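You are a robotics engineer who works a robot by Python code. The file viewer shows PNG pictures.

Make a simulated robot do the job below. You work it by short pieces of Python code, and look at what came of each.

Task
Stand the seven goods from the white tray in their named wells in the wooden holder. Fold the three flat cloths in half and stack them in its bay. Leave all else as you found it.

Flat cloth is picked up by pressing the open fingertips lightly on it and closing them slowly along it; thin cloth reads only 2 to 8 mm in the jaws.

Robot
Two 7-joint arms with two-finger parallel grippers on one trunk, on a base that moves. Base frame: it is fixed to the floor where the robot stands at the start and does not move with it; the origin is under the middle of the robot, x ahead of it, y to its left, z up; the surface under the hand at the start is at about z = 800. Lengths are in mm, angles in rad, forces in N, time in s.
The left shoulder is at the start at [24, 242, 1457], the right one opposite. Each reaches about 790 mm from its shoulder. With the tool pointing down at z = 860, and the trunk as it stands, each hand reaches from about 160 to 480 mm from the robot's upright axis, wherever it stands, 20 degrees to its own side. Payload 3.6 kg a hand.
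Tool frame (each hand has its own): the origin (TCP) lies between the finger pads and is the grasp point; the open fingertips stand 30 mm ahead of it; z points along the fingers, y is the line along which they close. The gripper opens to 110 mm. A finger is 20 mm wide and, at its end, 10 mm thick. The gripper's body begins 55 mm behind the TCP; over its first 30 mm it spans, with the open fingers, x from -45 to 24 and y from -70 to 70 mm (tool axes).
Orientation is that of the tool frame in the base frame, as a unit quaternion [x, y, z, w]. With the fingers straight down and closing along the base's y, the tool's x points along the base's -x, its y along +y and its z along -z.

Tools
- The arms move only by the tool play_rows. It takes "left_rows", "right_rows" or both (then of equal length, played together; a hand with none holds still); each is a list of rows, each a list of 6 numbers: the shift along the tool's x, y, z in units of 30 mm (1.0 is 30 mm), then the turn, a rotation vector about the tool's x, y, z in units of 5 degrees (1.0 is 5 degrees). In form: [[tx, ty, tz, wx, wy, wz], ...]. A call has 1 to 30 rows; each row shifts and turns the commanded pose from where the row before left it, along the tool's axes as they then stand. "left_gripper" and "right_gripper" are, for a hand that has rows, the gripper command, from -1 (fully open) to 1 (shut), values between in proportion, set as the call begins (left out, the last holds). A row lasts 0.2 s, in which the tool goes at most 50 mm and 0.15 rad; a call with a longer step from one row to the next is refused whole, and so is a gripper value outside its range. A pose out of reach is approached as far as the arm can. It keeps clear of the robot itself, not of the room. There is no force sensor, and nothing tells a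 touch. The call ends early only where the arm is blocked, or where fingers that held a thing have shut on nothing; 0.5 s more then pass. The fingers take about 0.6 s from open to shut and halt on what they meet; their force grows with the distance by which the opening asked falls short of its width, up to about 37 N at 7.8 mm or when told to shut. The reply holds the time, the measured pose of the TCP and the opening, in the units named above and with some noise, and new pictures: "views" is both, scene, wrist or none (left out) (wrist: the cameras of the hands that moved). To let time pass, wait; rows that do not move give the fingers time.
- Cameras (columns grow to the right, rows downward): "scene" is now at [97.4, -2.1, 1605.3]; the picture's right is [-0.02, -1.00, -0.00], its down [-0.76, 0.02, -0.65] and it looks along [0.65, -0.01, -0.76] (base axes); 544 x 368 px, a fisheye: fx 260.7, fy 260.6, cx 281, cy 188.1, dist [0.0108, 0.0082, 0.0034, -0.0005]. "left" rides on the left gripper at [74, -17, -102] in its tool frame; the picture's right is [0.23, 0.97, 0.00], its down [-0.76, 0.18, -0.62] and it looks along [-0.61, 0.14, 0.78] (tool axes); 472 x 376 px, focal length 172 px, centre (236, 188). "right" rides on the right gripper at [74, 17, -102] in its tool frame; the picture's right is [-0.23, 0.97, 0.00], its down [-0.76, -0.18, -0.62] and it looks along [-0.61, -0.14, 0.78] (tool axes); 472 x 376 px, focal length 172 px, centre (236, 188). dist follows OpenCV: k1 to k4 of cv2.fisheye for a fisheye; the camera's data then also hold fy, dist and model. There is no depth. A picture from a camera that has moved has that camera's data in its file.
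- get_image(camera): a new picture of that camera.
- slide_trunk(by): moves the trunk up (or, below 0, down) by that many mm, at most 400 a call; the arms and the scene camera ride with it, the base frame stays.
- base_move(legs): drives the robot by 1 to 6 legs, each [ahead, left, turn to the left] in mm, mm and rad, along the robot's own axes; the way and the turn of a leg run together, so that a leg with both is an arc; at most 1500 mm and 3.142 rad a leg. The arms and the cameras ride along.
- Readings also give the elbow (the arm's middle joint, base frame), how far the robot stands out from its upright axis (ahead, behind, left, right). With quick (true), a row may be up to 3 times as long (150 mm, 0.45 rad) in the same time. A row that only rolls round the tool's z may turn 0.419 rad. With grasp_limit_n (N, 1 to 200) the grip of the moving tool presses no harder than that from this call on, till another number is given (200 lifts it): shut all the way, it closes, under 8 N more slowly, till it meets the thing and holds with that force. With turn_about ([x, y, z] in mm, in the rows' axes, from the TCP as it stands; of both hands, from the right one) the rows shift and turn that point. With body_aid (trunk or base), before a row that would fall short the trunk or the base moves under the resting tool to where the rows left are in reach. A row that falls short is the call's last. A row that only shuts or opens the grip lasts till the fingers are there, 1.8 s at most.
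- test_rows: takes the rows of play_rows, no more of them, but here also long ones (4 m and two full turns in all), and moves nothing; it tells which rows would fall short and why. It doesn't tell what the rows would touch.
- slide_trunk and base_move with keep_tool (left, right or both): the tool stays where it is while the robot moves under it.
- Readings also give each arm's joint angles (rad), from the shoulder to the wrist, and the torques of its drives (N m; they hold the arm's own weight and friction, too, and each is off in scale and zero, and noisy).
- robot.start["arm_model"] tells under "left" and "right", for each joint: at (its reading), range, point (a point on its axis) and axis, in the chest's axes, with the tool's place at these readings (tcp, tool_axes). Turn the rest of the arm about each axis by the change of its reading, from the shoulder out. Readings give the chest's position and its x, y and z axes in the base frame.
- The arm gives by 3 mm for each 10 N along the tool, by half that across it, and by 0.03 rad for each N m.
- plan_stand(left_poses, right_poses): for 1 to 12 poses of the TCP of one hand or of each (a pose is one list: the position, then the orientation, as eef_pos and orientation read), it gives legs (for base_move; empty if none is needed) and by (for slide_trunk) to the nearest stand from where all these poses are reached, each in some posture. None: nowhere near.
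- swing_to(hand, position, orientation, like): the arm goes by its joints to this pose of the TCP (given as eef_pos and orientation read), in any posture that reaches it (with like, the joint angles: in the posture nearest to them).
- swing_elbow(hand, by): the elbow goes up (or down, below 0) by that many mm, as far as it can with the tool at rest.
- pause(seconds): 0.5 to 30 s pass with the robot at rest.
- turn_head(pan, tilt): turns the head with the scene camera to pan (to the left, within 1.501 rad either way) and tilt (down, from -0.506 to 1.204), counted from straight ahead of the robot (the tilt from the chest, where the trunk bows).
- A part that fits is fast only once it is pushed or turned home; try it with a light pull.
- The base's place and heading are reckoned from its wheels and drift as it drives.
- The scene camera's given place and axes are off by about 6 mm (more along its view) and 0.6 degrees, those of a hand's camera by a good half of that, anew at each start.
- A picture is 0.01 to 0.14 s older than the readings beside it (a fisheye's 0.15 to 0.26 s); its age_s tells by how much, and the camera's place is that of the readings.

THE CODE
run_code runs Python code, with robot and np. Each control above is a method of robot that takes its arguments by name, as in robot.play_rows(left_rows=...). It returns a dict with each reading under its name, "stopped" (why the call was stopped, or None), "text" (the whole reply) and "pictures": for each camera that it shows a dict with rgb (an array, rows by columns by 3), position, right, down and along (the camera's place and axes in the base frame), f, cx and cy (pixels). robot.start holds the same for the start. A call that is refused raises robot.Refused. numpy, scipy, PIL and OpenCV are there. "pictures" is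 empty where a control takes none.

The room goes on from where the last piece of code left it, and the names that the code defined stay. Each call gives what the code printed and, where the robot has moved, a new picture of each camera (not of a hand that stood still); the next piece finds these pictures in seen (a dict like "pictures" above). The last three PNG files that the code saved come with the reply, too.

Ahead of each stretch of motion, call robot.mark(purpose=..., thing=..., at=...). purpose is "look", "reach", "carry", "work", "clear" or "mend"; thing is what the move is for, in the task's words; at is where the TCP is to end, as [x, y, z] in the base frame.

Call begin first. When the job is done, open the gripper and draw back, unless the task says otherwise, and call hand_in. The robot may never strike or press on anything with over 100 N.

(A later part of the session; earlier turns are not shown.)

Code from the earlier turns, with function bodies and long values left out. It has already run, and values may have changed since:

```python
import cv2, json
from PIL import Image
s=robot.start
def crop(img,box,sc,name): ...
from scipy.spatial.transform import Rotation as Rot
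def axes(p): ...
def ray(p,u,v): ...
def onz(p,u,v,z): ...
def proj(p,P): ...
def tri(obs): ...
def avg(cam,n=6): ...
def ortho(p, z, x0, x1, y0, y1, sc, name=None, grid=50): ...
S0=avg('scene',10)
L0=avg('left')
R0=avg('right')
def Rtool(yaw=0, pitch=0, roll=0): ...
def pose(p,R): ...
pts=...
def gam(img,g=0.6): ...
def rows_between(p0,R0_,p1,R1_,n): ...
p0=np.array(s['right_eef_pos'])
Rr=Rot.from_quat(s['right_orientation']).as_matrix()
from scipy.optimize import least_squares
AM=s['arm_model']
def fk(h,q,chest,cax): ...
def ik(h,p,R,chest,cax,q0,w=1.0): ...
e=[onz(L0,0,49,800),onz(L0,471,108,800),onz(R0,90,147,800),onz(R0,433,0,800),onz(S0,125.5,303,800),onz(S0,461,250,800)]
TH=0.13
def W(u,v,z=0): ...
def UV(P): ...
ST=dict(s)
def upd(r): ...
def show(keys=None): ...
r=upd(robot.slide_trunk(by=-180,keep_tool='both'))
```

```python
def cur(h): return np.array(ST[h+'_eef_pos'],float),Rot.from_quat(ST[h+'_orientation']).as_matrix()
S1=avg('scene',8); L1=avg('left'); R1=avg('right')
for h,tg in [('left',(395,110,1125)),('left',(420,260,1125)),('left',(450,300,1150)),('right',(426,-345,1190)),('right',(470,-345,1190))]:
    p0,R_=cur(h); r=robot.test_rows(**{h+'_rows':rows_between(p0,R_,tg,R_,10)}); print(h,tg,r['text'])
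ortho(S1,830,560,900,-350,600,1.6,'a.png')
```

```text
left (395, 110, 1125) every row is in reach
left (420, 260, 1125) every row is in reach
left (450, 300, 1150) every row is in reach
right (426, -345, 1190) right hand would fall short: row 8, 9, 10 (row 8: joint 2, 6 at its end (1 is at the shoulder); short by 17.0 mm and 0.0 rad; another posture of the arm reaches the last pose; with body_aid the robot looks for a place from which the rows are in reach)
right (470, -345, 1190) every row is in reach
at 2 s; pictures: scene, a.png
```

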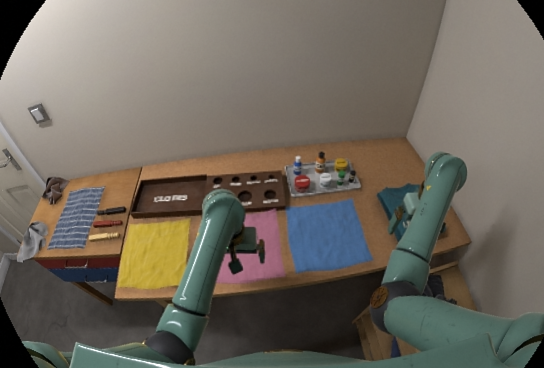

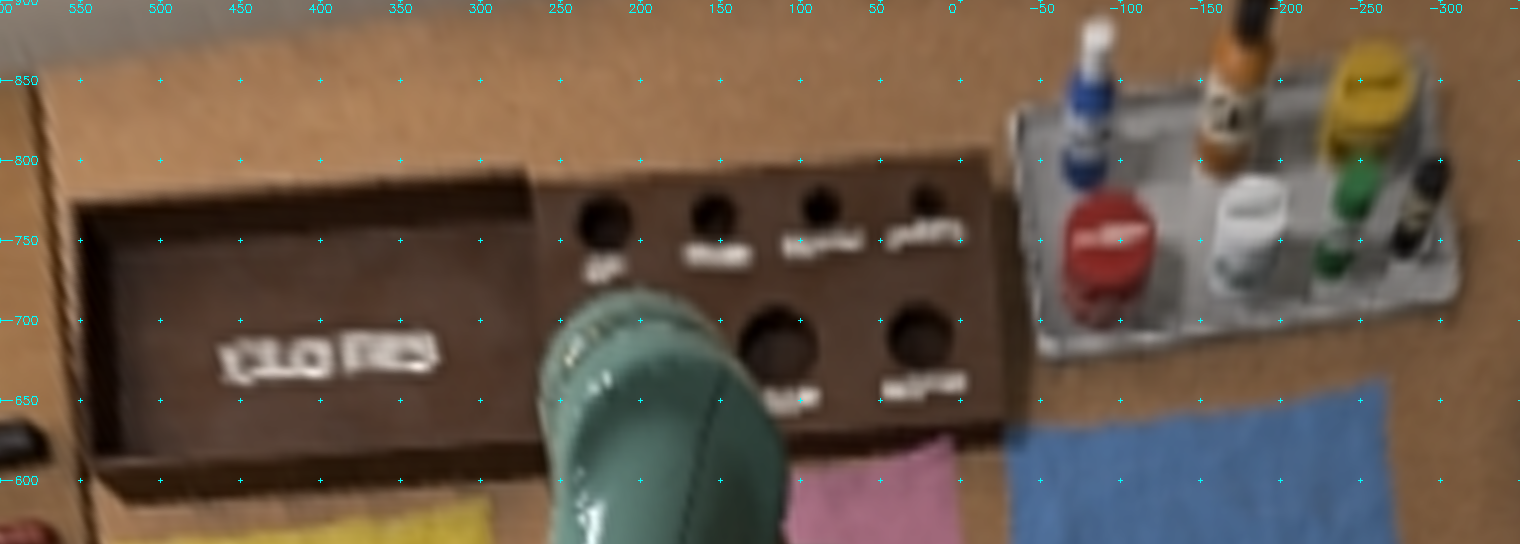

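```python
def leg_to(P,hd):
    x,y,h=ST['robot x, y, heading'];d=Rot.from_euler('z',-h).as_matrix()[:2,:2]@(np.array(P[:2])-[x,y]);t=hd-h
    if abs(t)>1e-3:
        V=np.array([[np.sin(t),-(1-np.cos(t))],[1-np.cos(t),np.sin(t)]])/t;d=np.linalg.solve(V,d)
    return [float(d[0]),float(d[1]),float(t)]
lg=leg_to(W(150,65),0.69);print(lg,W(150,65))
robot.mark(purpose='reach',thing='goods on the white tray',at=[690,90,1010])
r=upd(robot.base_move(legs=[lg]))
r=upd(robot.turn_head(pan=-0.75,tilt=0.75))
print(r['text'])
```

```text
[163.683117429112, 31.145132916067237, 0.694] [140.30806479  83.89664448   0.        ]
t: 7.6
left_eef_pos: [374.9, 418.7, 945.0]
left_orientation: [-0.338, 0.941, 0.0, -0.003]
left_finger_gap: 109.8
left_joint angles: [0.271, -0.035, -0.386, 1.59, 0.915, -2.318, 1.253]
left_joint torques: [10.3, -2.15, 0.97, 5.15, 0.06, 0.04, 0.06]
left_elbow: [102.0, 336.0, 1089.9]
right_eef_pos: [688.4, 87.8, 1009.7]
right_orientation: [-0.337, 0.941, 0.002, -0.003]
right_finger_gap: 109.8
right_joint angles: [0.466, -0.141, 0.49, 1.648, 1.742, 2.592, 1.545]
right_joint torques: [11.31, 1.88, -2.11, 5.46, -0.06, -0.08, 0.02]
right_elbow: [417.0, 37.0, 1115.0]
trunk travel left (down, up): [-500.0, 263.0]
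robot x, y, heading: [138.2, 84.5, 0.689]
stands out: [480.0, 310.0, 300.0, 420.0]
chest position: [148.3, 89.0, 1386.2]
chest axes: [[0.7718, 0.6353, -0.0282], [-0.6355, 0.7721, 0.0001], [0.0218, 0.0178, 0.9996]]
head pan, tilt: [-0.749, 0.749]
at 8 s; pictures: scene, right, left
```

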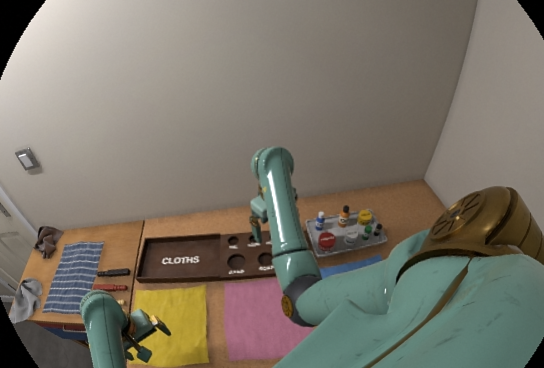

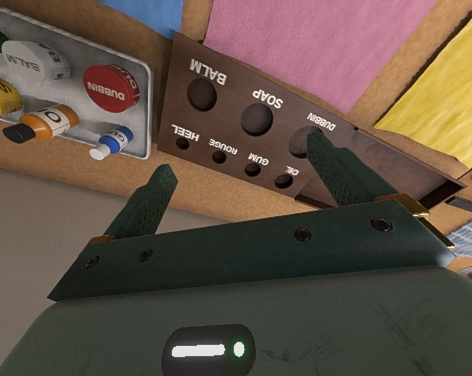

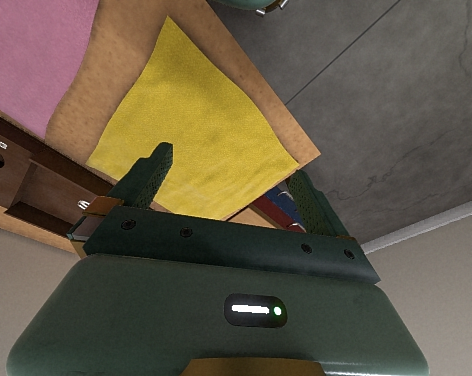

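```python
S2=avg('scene',8); R2=avg('right',8); L2=avg('left',4)
def crop180(img,box,sc,name):
    im=Image.fromarray(img).crop(box); im=im.resize((im.width*sc,im.height*sc),Image.LANCZOS).rotate(180); im.save(name)
crop(R2['rgb'],(0,20,340,200),4,'a.png')
ortho(R2,830,590,900,-330,330,2.3,'b.png')
crop(S2['rgb'],(290,195,400,265),12,'c.png')
```

```text
at 8 s; pictures: a.png, b.png, c.png
```

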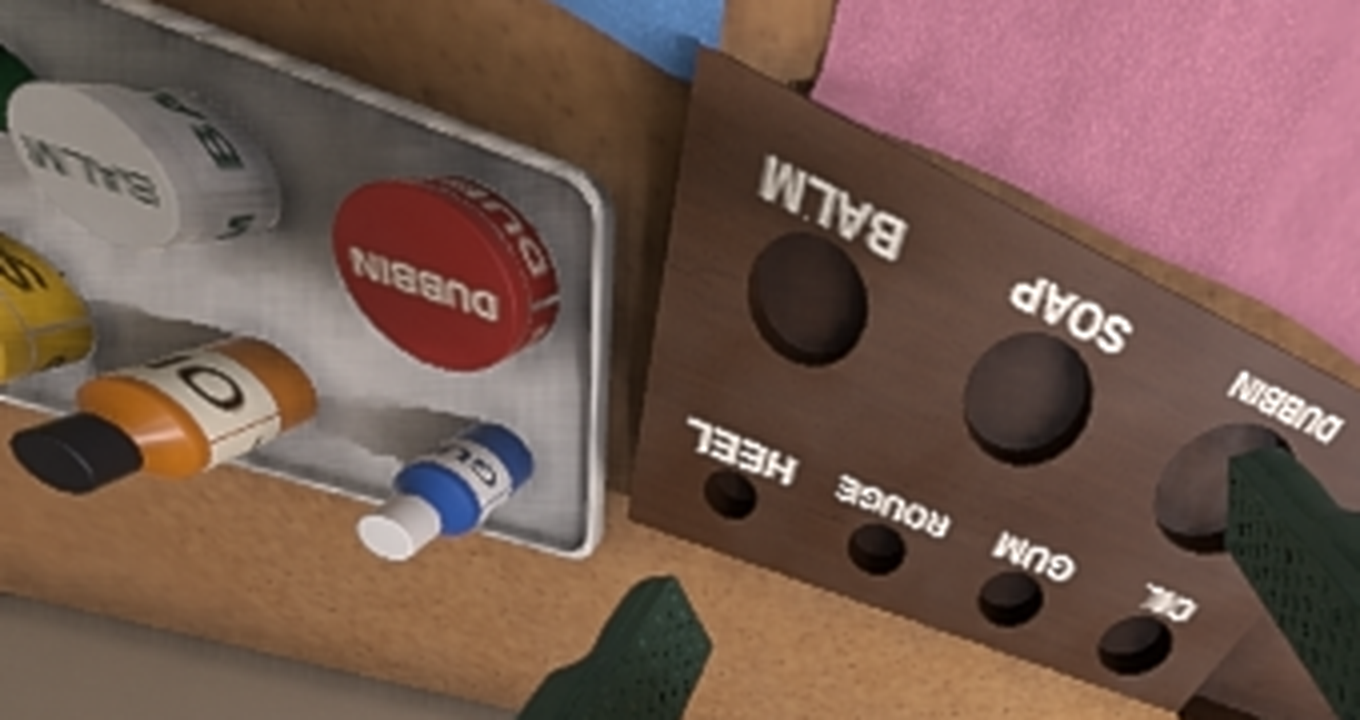

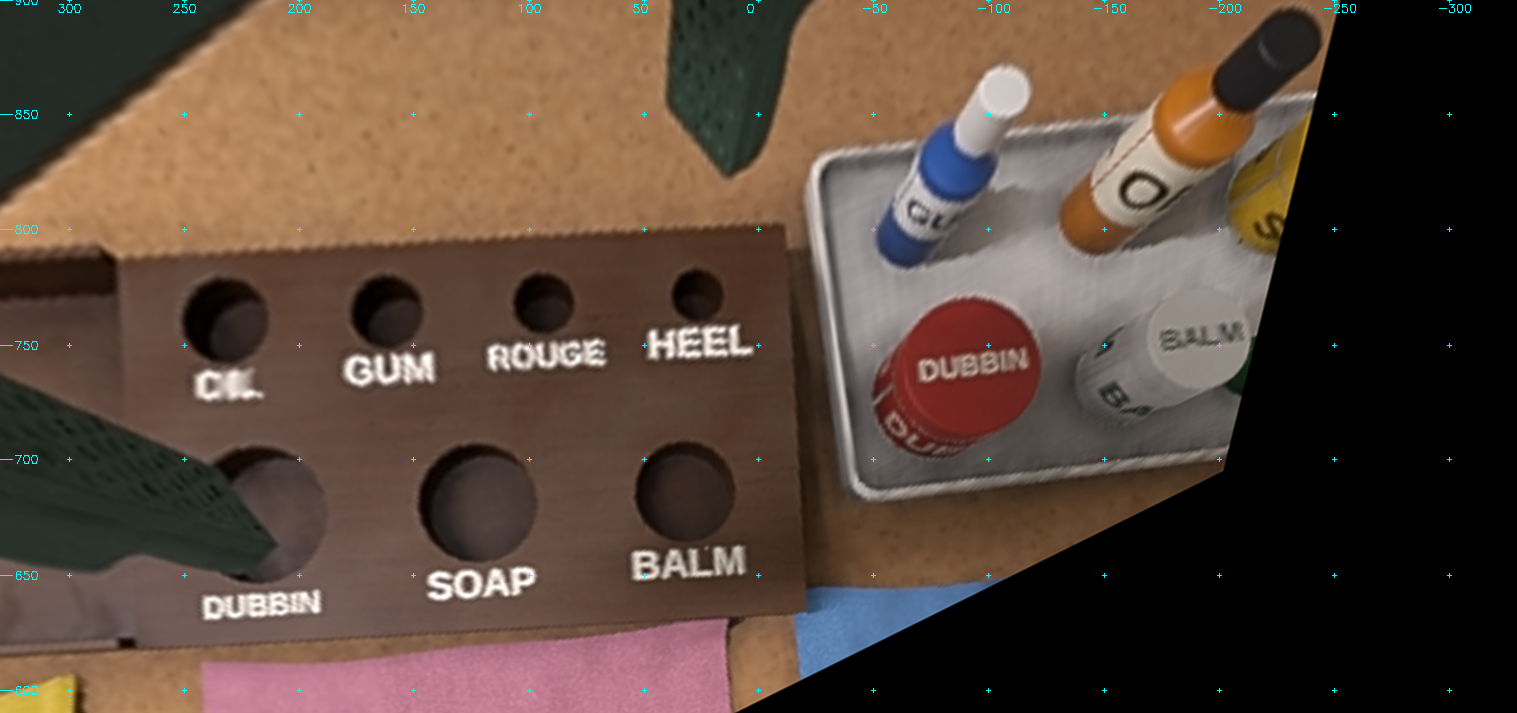

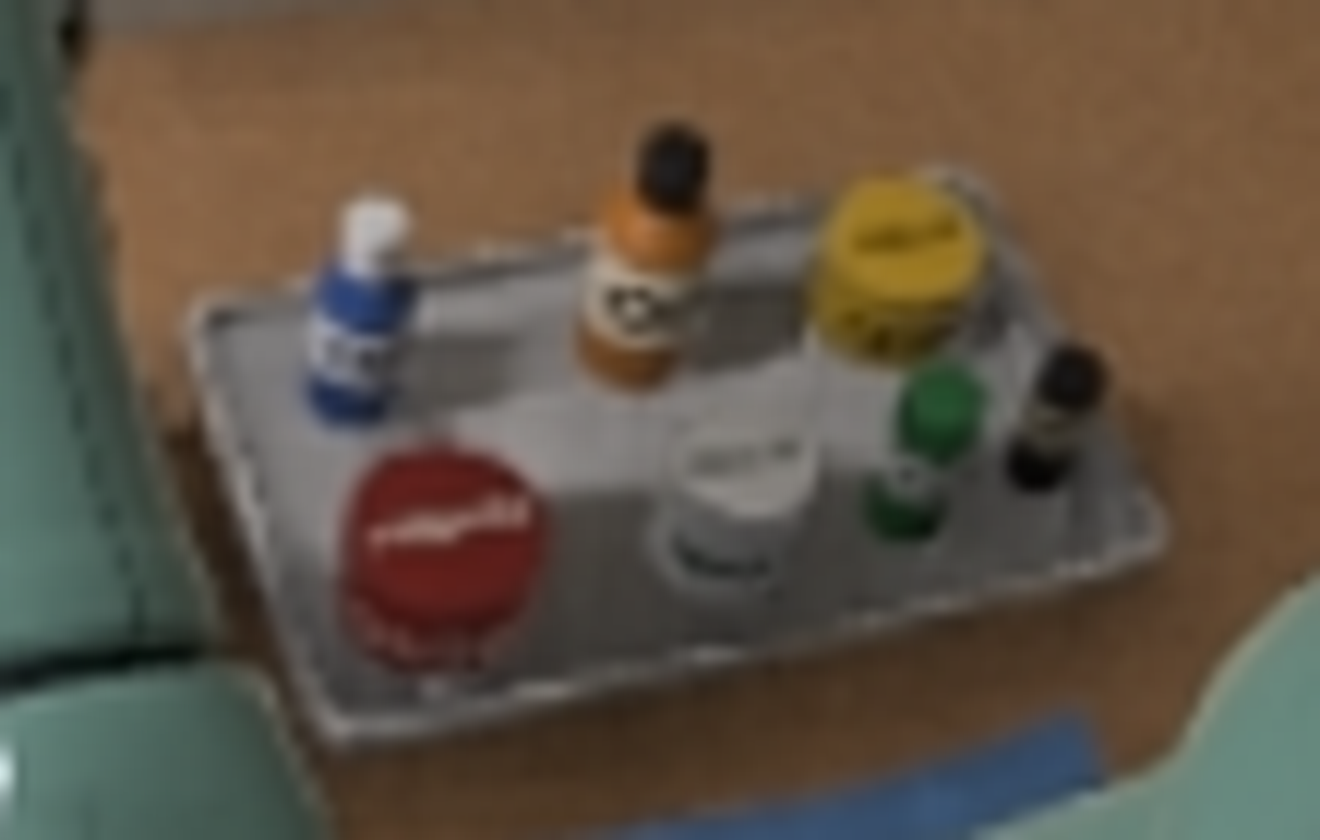

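```python
_old_ortho=ortho
def ortho(p,z,x0,x1,y0,y1,sc,name=None,grid=50,g=1.0):
    q=dict(p);q['cx']=p['cx']-.5;q['cy']=p['cy']-.5;q['rgb']=gam(p['rgb'],g) if g!=1 else p['rgb']
    return _old_ortho(q,z,x0,x1,y0,y1,sc,name,grid)
a=lambda x,y:(R2,x/4,20+y/4); c=lambda x,y:(S2,290+x/12,195+y/12)
for n,o in dict(oil=[a(54,457),c(676,152)],gum=[a(386,536),c(377,222)],dub=[a(420,275),c(447,527)],balm=[a(88,162),c(750,457)]).items():
    print(n,tri(o))
b=lambda x,y:(S1,)+tuple(proj(S1,[900-y/1.6,600-x/1.6,830])+.5)
for n,o in dict(wbalm=[a(808,298),b(919,337)],wsoap=[a(1028,398),b(778,344)],heel=[a(730,494),b(926,201)],oil=[a(1135,645),b(605,221)],oilcap=[a(54,457),(S0,220+898/9,150+140/9)]).items():
    print(n,tri(o))
print(onz(R2,*a(808,298)[1:],830))
print('balm well R0/R2',tri([a(808,298),(R0,372+38.2,130+47.7)]),'soap',tri([a(1028,398),(R0,372+81.3,130+39)]))
```

```text
oil (array([ 827.79780802, -169.8717258 ,  891.30695055]), [array([-1.3,  2.1]), array([-0. ,  0.9])])
gum (array([825.65822671, -82.59949428, 872.77094696]), [array([-0.8,  1. ]), array([-0.1,  0.5])])
dub (array([734.77554053, -88.70780076, 846.52576847]), [array([-2.5,  0.7]), array([-0.6,  0.8])])
balm (array([ 746.15887697, -178.86105974,  850.42978072]), [array([-3.4,  1.8]), array([-0.5,  1.2])])
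wbalm (array([686.26087187,  28.04932504, 829.13360934]), [array([-3. , -0.6]), array([-1.2,  0.4])])
wsoap (array([677.49775484, 115.45550532, 838.05676996]), [array([-2.6, -1.9]), array([-1.4, -0.3])])
heel (array([779.33481295,  22.92353023, 819.3734853 ]), [array([-2.2,  0.2]), array([-0.9,  0.5])])
oil (array([749.6731853 , 218.63867054, 845.05812727]), [array([-1.1, -2.1]), array([-0.8, -0.9])])
oilcap (array([ 828.95419465, -172.03397194,  889.01070153]), [array([-1.4,  1.5]), array([-0.1,  0.6])])
[684.84651136  32.37256836 830.        ]
balm well R0/R2 (array([682.79121232,  33.23187217, 837.97897613]), [array([ 0.2, -0.1]), array([-0.1,  0.1])]) soap (array([677.33287187, 120.67282201, 839.27434645]), [array([ 0.4, -0.2]), array([-0.4,  0.2])])
at 8 s; pictures: none, as the robot has not moved
```

```python
from scipy.spatial.transform import Slerp
def dense(p0,R0_,wps,rad=25):
    P=[np.array(p0,float)]+[np.array(w[0],float) for w in wps];Rs=[R0_]
    for w in wps: Rs.append(w[1] if len(w)>1 and w[1] is not None else Rs[-1])
    L=[max(np.linalg.norm(P[i+1]-P[i]),330*np.linalg.norm(Rot.from_matrix(Rs[i].T@Rs[i+1]).as_rotvec()),1e-3) for i in range(len(wps))]
    K=np.r_[0,np.cumsum(L)];sl=Slerp(K,Rot.from_matrix(np.array(Rs)));P=np.array(P)
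    lin=lambda t:np.array([np.interp(t,K,P[:,j]) for j in range(3)])
    def f(t):
        t=min(max(t,0),K[-1]);p=lin(t)
        for i in range(1,len(K)-1):
            r=min(rad,L[i-1]/2,L[i]/2)
            if abs(t-K[i])<r:
                a=(t-K[i]+r)/(2*r);p=(1-a)**2*lin(K[i]-r)+2*a*(1-a)*P[i]+a*a*lin(K[i]+r)
        return p,sl(t).as_matrix()
    return f,K[-1]
def prof(L,v,acc=500,dec=None,n=None):
    dec=dec or acc
    ss=np.linspace(0,L,400);m=(ss[1:]+ss[:-1])/2
    vv=np.minimum(v,np.minimum(np.sqrt(2*acc*m),np.sqrt(2*dec*(L-m))));T=np.r_[0,np.cumsum(np.diff(ss)/vv)]
    n=n or max(1,int(np.ceil(T[-1]/0.2)))
    return np.interp(np.arange(1,n+1)/n*T[-1],T,ss)
def to_rows(p,R,poses):
    rows=[]
    for q,Q in poses:
        rows.append([float(x) for x in np.r_[R.T@(q-p)/30,np.degrees(Rot.from_matrix(R.T@Q).as_rotvec())/5]]);p,R=q,Q
    return rows
CMD={}
def plan(v=200,acc=450,dec=300,rad=25,fromcmd=False,**hw):
    fs={}
    for h,w in hw.items():
        p,R=CMD[h] if fromcmd else cur(h);fs[h]=(p,R)+dense(p,R,w,rad)
    n=max(len(prof(x[3],v,acc,dec)) for x in fs.values())
    out={};ends={}
    for h,(p,R,f,L) in fs.items():
        poses=[f(t) for t in prof(L,v,acc,dec,n)];out[h+'_rows']=to_rows(p,R,poses);ends[h]=poses[-1]
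    return out,ends
def go(grip=None,lim=None,test=True,dry=False,views=None,**kw):
    rows,ends=plan(**kw)
    n=len(next(iter(rows.values())))
    if test and n<=30:
        t=robot.test_rows(**rows)['text']
        if 'every row is in reach' not in t or dry:
            print('TEST',n,t)
            return None
    ex={}
    for h in ends:
        g=grip.get(h) if isinstance(grip,dict) else grip
        if g is not None: ex[h+'_gripper']=float(g)
    if lim: ex['grasp_limit_n']=lim
    if views: ex['views']=views
    for i in range(0,n,30):
        r=upd(robot.play_rows(**{k:x[i:i+30] for k,x in rows.items()},**ex))
        if r['stopped'] or 'out of reach' in r['text']: print(r['text']);break
    CMD.update(ends)
    for h in ends:
        p,R=cur(h);print(h,'n',n,'pos',p,'err',np.round(p-ends[h][0],1),'rot',np.round(np.degrees(Rot.from_matrix(R@ends[h][1].T).as_rotvec()),1),'gap',ST[h+'_finger_gap'],'q',ST[h+'_joint angles'],'elb',ST[h+'_elbow'])
    return r
G=lambda gap:1-2*gap/110.
robot.mark(purpose='reach',thing='oil bottle',at=[755,-140,975])
r=go(right=[((755,-140,975),Rtool(15))],grip=G(60))
if r:
    r=upd(robot.slide_trunk(by=-170,keep_tool='both'));print(r['text'])
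```

```text
right n 9 pos [ 755.5 -140.3  975.5] err [ 0.5 -0.3  0.5] rot [ 0.1  0.4 -0.1] gap 60.4 q [0.471, 0.197, 0.948, 1.414, 2.037, 2.309, 1.717] elb [482.1, -58.2, 1121.0]
t: 10.9
left_eef_pos: [374.6, 418.9, 945.1]
left_orientation: [-0.338, 0.941, 0.0, -0.003]
left_finger_gap: 109.8
left_joint angles: [0.267, -0.087, -0.333, 1.665, 0.958, -2.473, 1.307]
left_joint torques: [10.14, -2.17, -0.02, 4.78, 0.09, 0.14, 0.06]
left_elbow: [110.9, 324.0, 1067.0]
left hand out of reach, approached as far as the arm can: row 1
right_eef_pos: [755.3, -140.0, 975.4]
right_orientation: [-0.13, 0.991, 0.0, -0.003]
right_finger_gap: 60.4
right_joint angles: [0.456, 0.227, 0.899, 1.482, 1.972, 2.471, 1.632]
right_joint torques: [9.71, 8.74, -1.16, 5.49, 0.04, -0.13, 0.01]
right_elbow: [484.9, -66.9, 1097.1]
trunk travel left (down, up): [-474.0, 289.0]
robot x, y, heading: [138.2, 84.5, 0.689]
stands out: [450.0, 310.0, 300.0, 620.0]
chest position: [150.5, 90.8, 1362.9]
chest axes: [[0.7716, 0.6351, -0.0362], [-0.6355, 0.7721, 0.0001], [0.028, 0.023, 0.9993]]
head pan, tilt: [-0.75, 0.749]
at 11 s; pictures: scene, right
```

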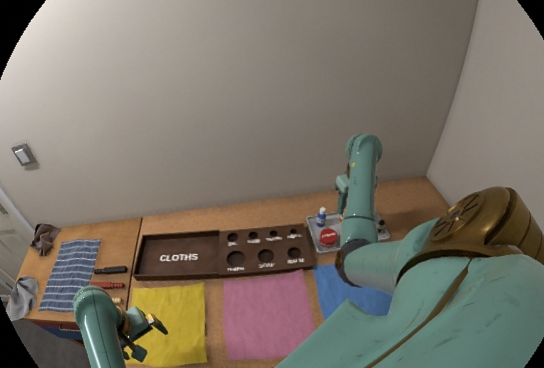

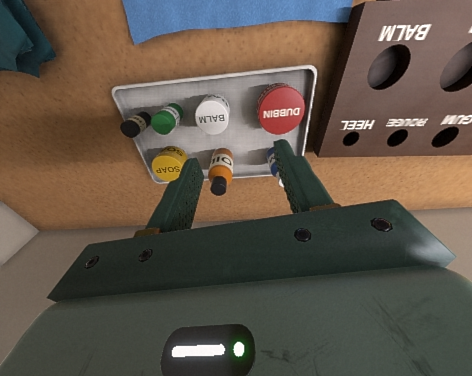

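```python
def snap(h,n=6):
    p=avg(h,n)
    rs=[robot.get_image(camera=h) for _ in range(1)]
    r=rs[0]
    p['tcp']=np.array(r.get(h+'_eef_pos',ST[h+'_eef_pos']),float);p['R']=Rot.from_quat(r.get(h+'_orientation',ST[h+'_orientation'])).as_matrix();p['gap']=ST[h+'_finger_gap']
    return p
R3=snap('right',8)
print(robot.get_image(camera='right').keys())
def gcrop(p,box,sc,name,g=0.8,step=10,pts=None):
    im=np.array(Image.fromarray(gam(p['rgb'],g)).crop(box).resize(((box[2]-box[0])*sc,(box[3]-box[1])*sc),Image.BICUBIC))
    for x in range(int(np.ceil(box[0]/step))*step,box[2],step):
        cv2.line(im,((x-box[0])*sc,0),((x-box[0])*sc,6),(0,255,255),1)
        if x%(2*step)==0: cv2.putText(im,str(x),((x-box[0])*sc-10,18),0,.4,(0,255,255),1)
    for y in range(int(np.ceil(box[1]/step))*step,box[3],step):
        cv2.line(im,(0,(y-box[1])*sc),(6,(y-box[1])*sc),(0,255,255),1)
        if y%(2*step)==0: cv2.putText(im,str(y),(8,(y-box[1])*sc+4),0,.4,(0,255,255),1)
    if pts is not None:
        for u,v in pts:
            if np.isfinite(u) and abs(u)<1e4 and abs(v)<1e4: cv2.circle(im,(int(round((u-box[0])*sc)),int(round((v-box[1])*sc))),1,(0,255,0),-1)
    Image.fromarray(im).save(name)
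gcrop(R3,(105,55,325,205),7,'a.png')
gcrop(R3,(310,0,472,170),7,'b.png')
```

```text
dict_keys(['stopped', 'text', 'taken', 'pictures'])
at 11 s; pictures: a.png, b.png
```

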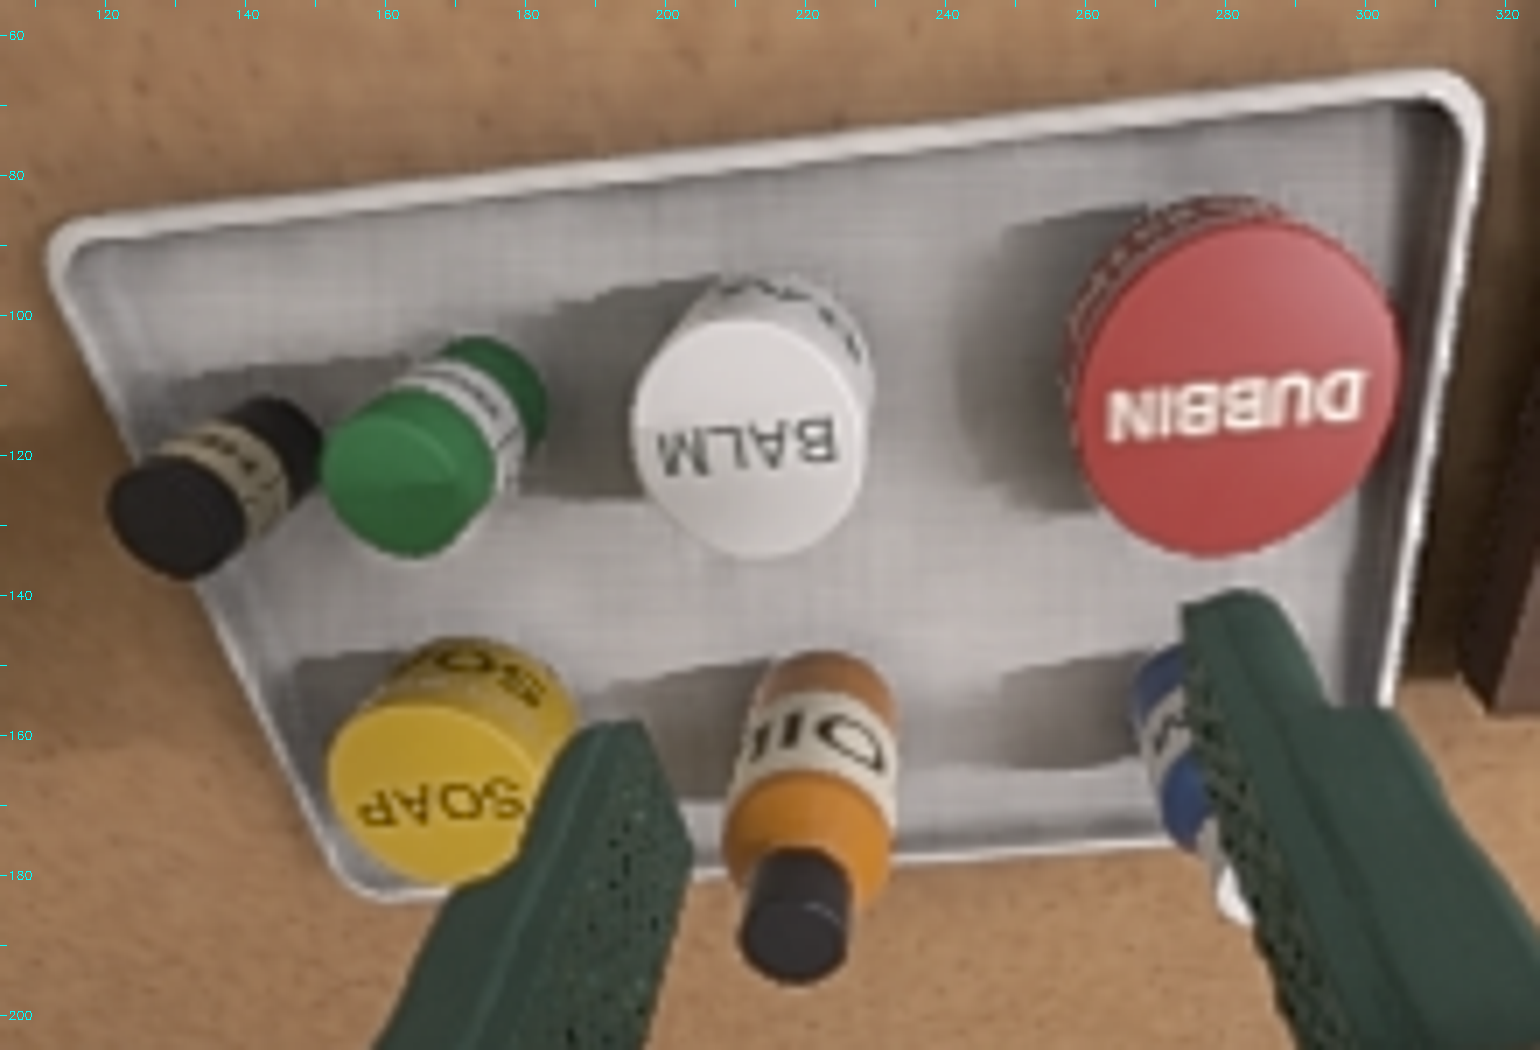

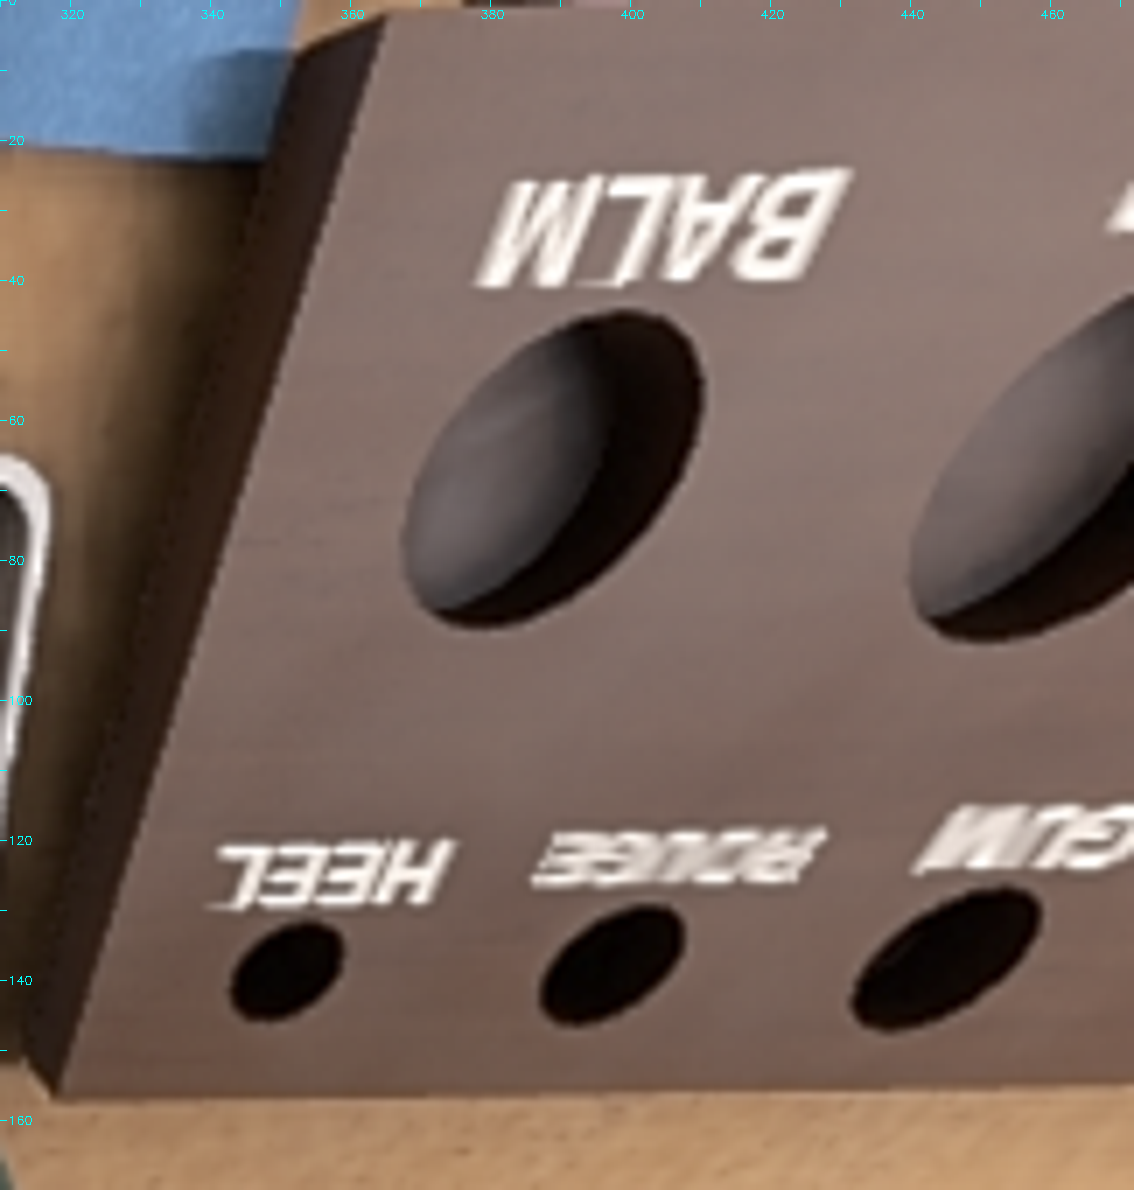

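```python
from scipy.ndimage import map_coordinates, gaussian_filter1d
def samp(p,uv,g=0.6):
    im=255*(p['rgb']/255.)**g
    return np.stack([map_coordinates(im[...,k],[uv[...,1]-.5,uv[...,0]-.5],order=1,mode='nearest') for k in range(3)],-1)
def onzv(p,uv,z):
    uv=np.asarray(uv,float);d=np.c_[(uv[:,0]-p['cx'])/p['f'],(uv[:,1]-p['cy'])/p['f'],np.ones(len(uv))]@axes(p);o=np.array(p['position'])
    return o+d*((z-o[2])/d[:,2])[:,None]
def circ(p,c,r,z,win=3.0,ang=(0,360),it=3,fixr=False,thr=4,n=72):
    c=np.array(c[:2],float)
    for k in range(it):
        w=win if k==0 else max(1.5,win/2)
        A=np.radians(np.linspace(ang[0],ang[1],n,endpoint=False));rr=r+np.linspace(-w-1,w+1,41)
        P=np.stack([c[0]+np.outer(np.cos(A),rr),c[1]+np.outer(np.sin(A),rr),np.full((n,41),z)],-1)
        uv=proj(p,P);I=samp(p,uv,0.8);dr=rr[1]-rr[0]
        D=np.linalg.norm(gaussian_filter1d(I,0.6/dr,axis=1,order=1,mode='nearest'),axis=-1)/dr
        E=[]
        for i in range(n):
            j=np.argmax(D[i])
            if 2<j<38 and D[i,j]>thr and 1<uv[i,j,0]<471 and 1<uv[i,j,1]<375:
                lo,hi=j,j
                while lo>0 and D[i,lo-1]>.6*D[i,j]: lo-=1
                while hi<40 and D[i,hi+1]>.6*D[i,j]: hi+=1
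                ww=D[i,lo:hi+1]-.6*D[i,j];E.append((P[i,lo:hi+1]*ww[:,None]).sum(0)/ww.sum())
        E=np.array(E)
        f=lambda x:np.hypot(E[:,0]-x[0],E[:,1]-x[1])-(r if fixr else x[2])
        o=least_squares(f,[c[0],c[1],r],loss='cauchy',f_scale=0.35);c=o.x[:2]
        if not fixr: r=o.x[2]
    ok=np.abs(o.fun)<0.8
    return dict(p=p,c=c,r=r,z=z,uv=proj(p,E[ok]),n=int(ok.sum()),rms=float(np.std(o.fun[ok])))
def joint(fs):
    f=lambda x:np.concatenate([np.linalg.norm(onzv(q['p'],q['uv'],x[2])[:,:2]-x[:2],axis=1)-x[3] for q in fs])
    o=least_squares(f,[*fs[0]['c'],fs[0]['z'],fs[0]['r']]);return np.round(o.x,1),round(float(np.std(o.fun)),2)
A3=lambda x,y:(R3,105+x/7,55+y/7);B3=lambda x,y:(R3,310+x/7,y/7)
OB={}
def both(name,obs,r,z=None,**k):
    if z is None: z=tri(obs)[0][2]
    fs=[circ(p,onz(p,u,v,z),r,z,**k) for p,u,v in obs];OB.setdefault(name,[]).extend(fs)
    print(name,[(np.round(q['c'],1),round(q['r'],1),q['n']) for q in fs],joint(OB[name]) if len(OB[name])>1 else '')
both('wBALM',[a(808,298),B3(553,470)],21.5)
both('wHEEL',[a(730,494),B3(287,972)],11)
both('wROUGE',[a(877,549),B3(612,965)],13)
both('wGUM',[a(1010,599),B3(946,958)],15)
both('wSOAP',[a(1028,398)],25,z=835)
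both('wOIL',[a(1135,645)],18,z=835)
both('DUBBIN',[a(420,275),A3(1240,388)],28)
both('BALM',[a(88,162),A3(750,438)],20)
both('OIL',[a(54,457),A3(795,940)],9,win=2)
both('GUM',[a(386,536)],9,z=880,win=2)
both('SOAP',[A3(435,792)],24,z=850)
print('rouge',tri([A3(388,482),c(943,403)]),'heel',tri([A3(172,522),c(1072,375)]),'soap',tri([A3(435,792),c(905,233)]))
print('holder corner',tri([a(630,520),B3(58,1098)]),tri([a(700,46),B3(388,15)]))
gcrop(R3,(105,0,472,205),4,'a.png',pts=np.vstack([q['uv'] for v in OB.values() for q in v if q['p'] is R3]))
gcrop(R2,(0,20,340,200),4,'b.png',pts=np.vstack([q['uv'] for v in OB.values() for q in v if q['p'] is R2]))
```

```text
wBALM [(array([684.9,  33.4]), np.float64(21.3), 70), (array([688. ,  33.8]), np.float64(21.5), 72)] (array([686.6,  33.8, 836. ,  21.5]), 1.12)
wHEEL [(array([768.9,  28.2]), np.float64(11.0), 62), (array([772.8,  29.1]), np.float64(10.9), 72)] (array([771. ,  28.7, 835.9,  10.8]), 1.34)
wROUGE [(array([765.4,  93.9]), np.float64(12.8), 72), (array([769.2,  95.8]), np.float64(12.9), 72)] (array([766.7,  94.1, 837.2,  12.9]), 1.47)
wGUM [(array([761.1, 160.4]), np.float64(15.2), 69), (array([765.4, 162.5]), np.float64(15.4), 72)] (array([762.7, 160.1, 838.5,  15.2]), 1.62)
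wSOAP [(array([680.4, 122. ]), np.float64(25.3), 72)] 
wOIL [(array([758.5, 230.3]), np.float64(18.2), 68)] 
DUBBIN [(array([732.1, -80.8]), np.float64(27.9), 65), (array([736.5, -83. ]), np.float64(27.9), 65)] (array([735.5, -82.3, 846.9,  28.4]), 1.4)
BALM [(array([ 741.1, -167.9]), np.float64(20.5), 60), (array([ 744.4, -169.4]), np.float64(20.6), 63)] (array([ 743.9, -169.9,  853.7,   20.8]), 1.07)
OIL [(array([ 818.2, -159.4]), np.float64(10.5), 65), (array([ 822.8, -160.5]), np.float64(10.3), 55)] (array([ 821.5, -160.7,  898.2,   10.9]), 1.54)
GUM [(array([818.2, -77.3]), np.float64(9.3), 68)] 
SOAP [(array([ 824.3, -244.6]), np.float64(22.5), 51)] 
rouge (array([ 746.9010917 , -230.5096842 ,  873.87864487]), [array([-2.6, -0.5]), array([-0.8,  0. ])]) heel (array([ 761.19508632, -278.56724956,  860.44639448]), [array([-3.3,  0.6]), array([-1. ,  0.5])]) soap (array([ 793.88256453, -226.85149468,  894.26483892]), [array([-2.8, -0.7]), array([-1. , -0.1])])
holder corner (array([802.75337143,  -8.26203973, 833.15844289]), [array([-0.1,  0.8]), array([-0.1, -0.9])]) (array([635.55207024, -18.11570156, 834.76001606]), [array([0.1, 1.4]), array([ 0.3, -1.8])])
at 11 s; pictures: a.png, b.png
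```

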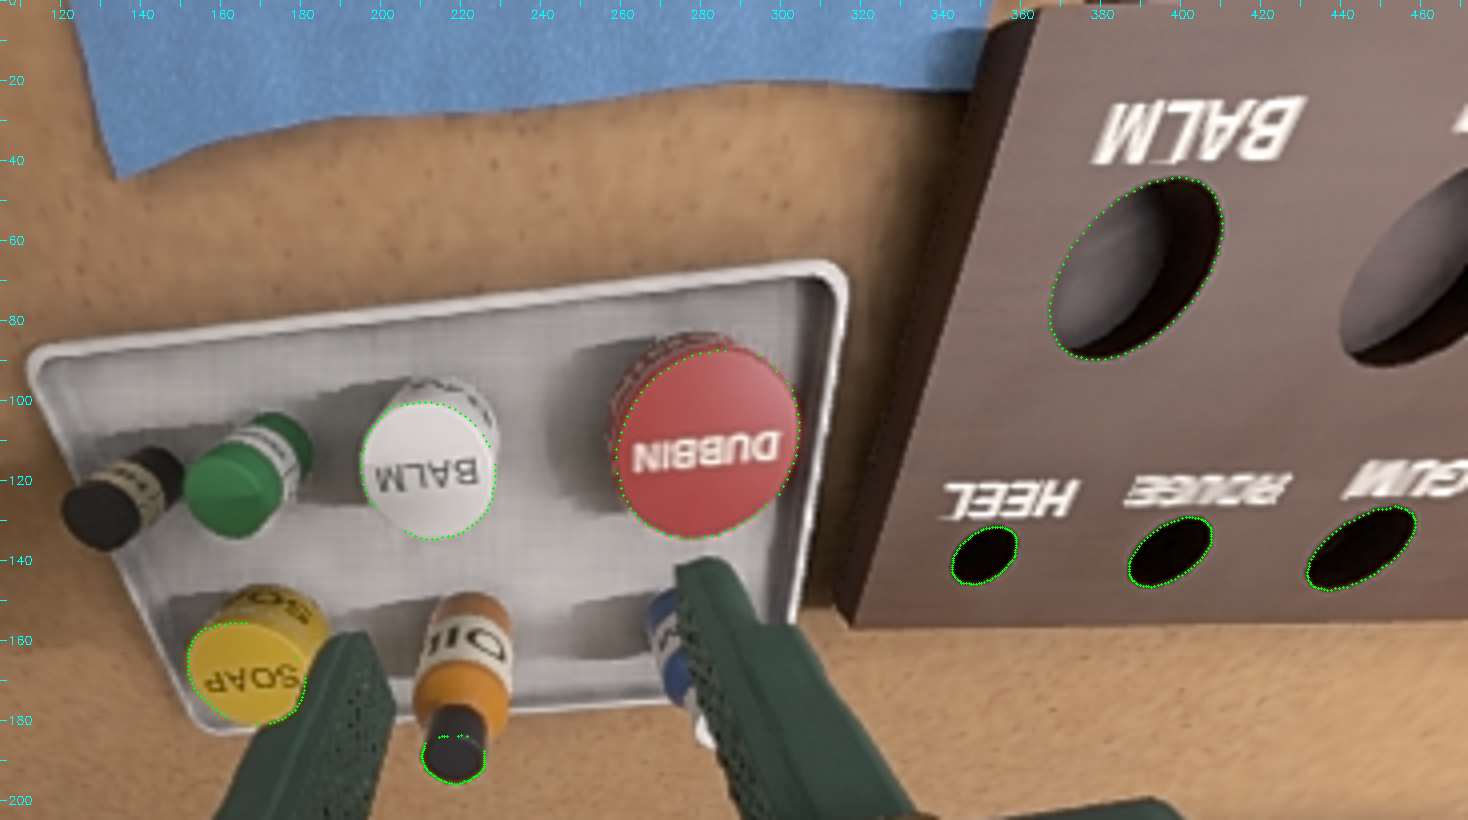

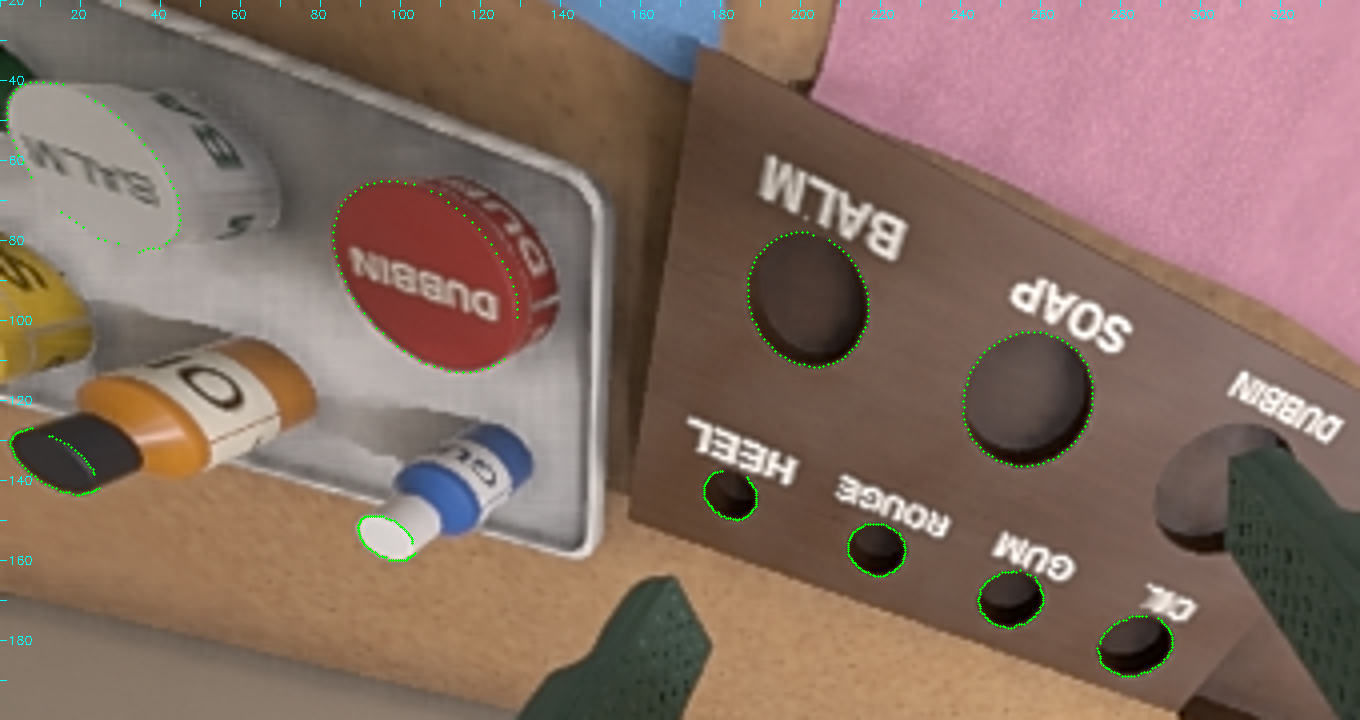

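```python
R2['tcp']=np.array([688.4,87.8,1009.7]);R2['R']=Rot.from_quat([-0.337,0.941,0.002,-0.003]).as_matrix()
for p,gp in((R3,60.4),(R2,109.8)):
    print([np.round(proj(p,p['tcp']+p['R']@np.array([x,y*gp/2,30])),1) for y in(-1,1) for x in(10,-10)])
robot.mark(purpose='reach',thing='oil bottle',at=[812,-162,945])
pl,Rl=cur('left')
r=go(right=[((812,-162,1065),Rtool(15))],left=[(pl+[0,30,125],Rl)])
if r:
    r=upd(robot.slide_trunk(by=-120));show()
```

```text
[array([198.4, 159.9]), array([206.1, 178.3]), array([268.3, 145.1]), array([270.8, 165.7])]
[array([172. , 164.9]), array([181.4, 182.6]), array([299.4, 137.9]), array([299.5, 159.6])]
right n 6 pos [ 811.9 -162.4 1065.2] err [-0.1 -0.4  0.2] rot [-0.2 -0.   0.1] gap 60.4 q [0.597, 0.496, 0.737, 1.326, 1.808, 2.827, 1.412] elb [548.0, -110.0, 1148.0]
left n 6 pos [ 374.4  449.1 1071.2] err [-0.2  0.2  1.1] rot [-0.1 -0.   0.2] gap 109.8 q [1.033, 0.557, -1.168, 1.848, 1.908, -2.203, 1.932] elb [107.9, 553.0, 1218.9]
t 15.7
left_eef_pos [373.9, 448.9, 951.1]
left_orientation [-0.337, 0.941, -0.001, -0.004]
left_finger_gap 109.8
left_joint angles [1.447, 0.639, -1.62, 1.948, 1.89, -1.773, 1.873]
left_elbow [127.9, 597.0, 1178.0]
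right_eef_pos [810.6, -162.1, 946.0]
right_orientation [-0.131, 0.991, -0.001, 0.004]
right_finger_gap 60.4
right_joint angles [0.942, 0.262, 1.148, 1.429, 1.431, 2.522, 1.213]
right_elbow [580.9, -6.1, 1051.0]
robot x, y, heading [138.2, 84.5, 0.689]
stands out [470.0, 310.0, 460.0, 680.0]
chest position [168.9, 105.7, 1240.8]
chest axes [[0.768, 0.6322, -0.1029], [-0.6355, 0.7721, 0.0001], [0.0795, 0.0653, 0.9947]]
head pan, tilt [-0.75, 0.749]
at 16 s; pictures: scene, right, left
```

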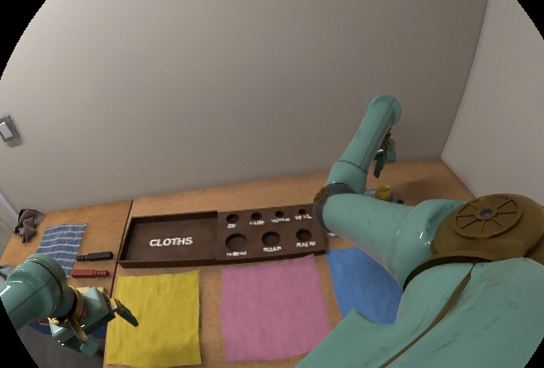

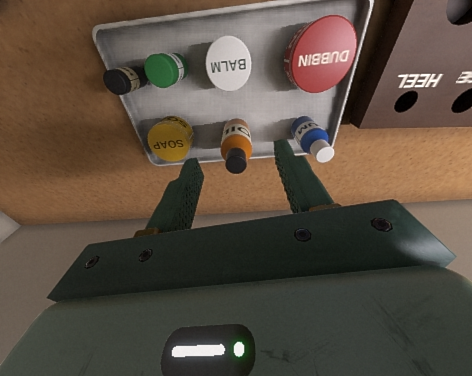

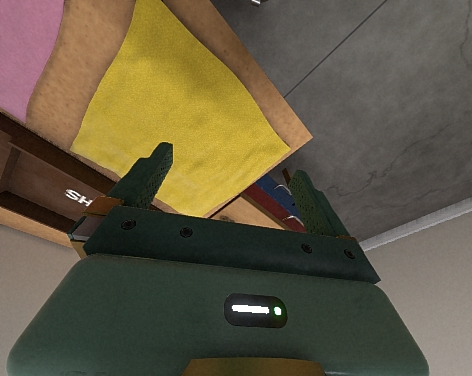

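```python
R4=snap('right',8);S4=avg('scene',6)
gcrop(R4,(95,10,365,190),5,'a.png')
gcrop(R3,(170,130,310,200),10,'b.png',g=0.55,step=5)
gcrop(R2,(140,120,340,200),7,'c.png',g=0.55,step=5)
```

```text
at 16 s; pictures: a.png, b.png, c.png
```

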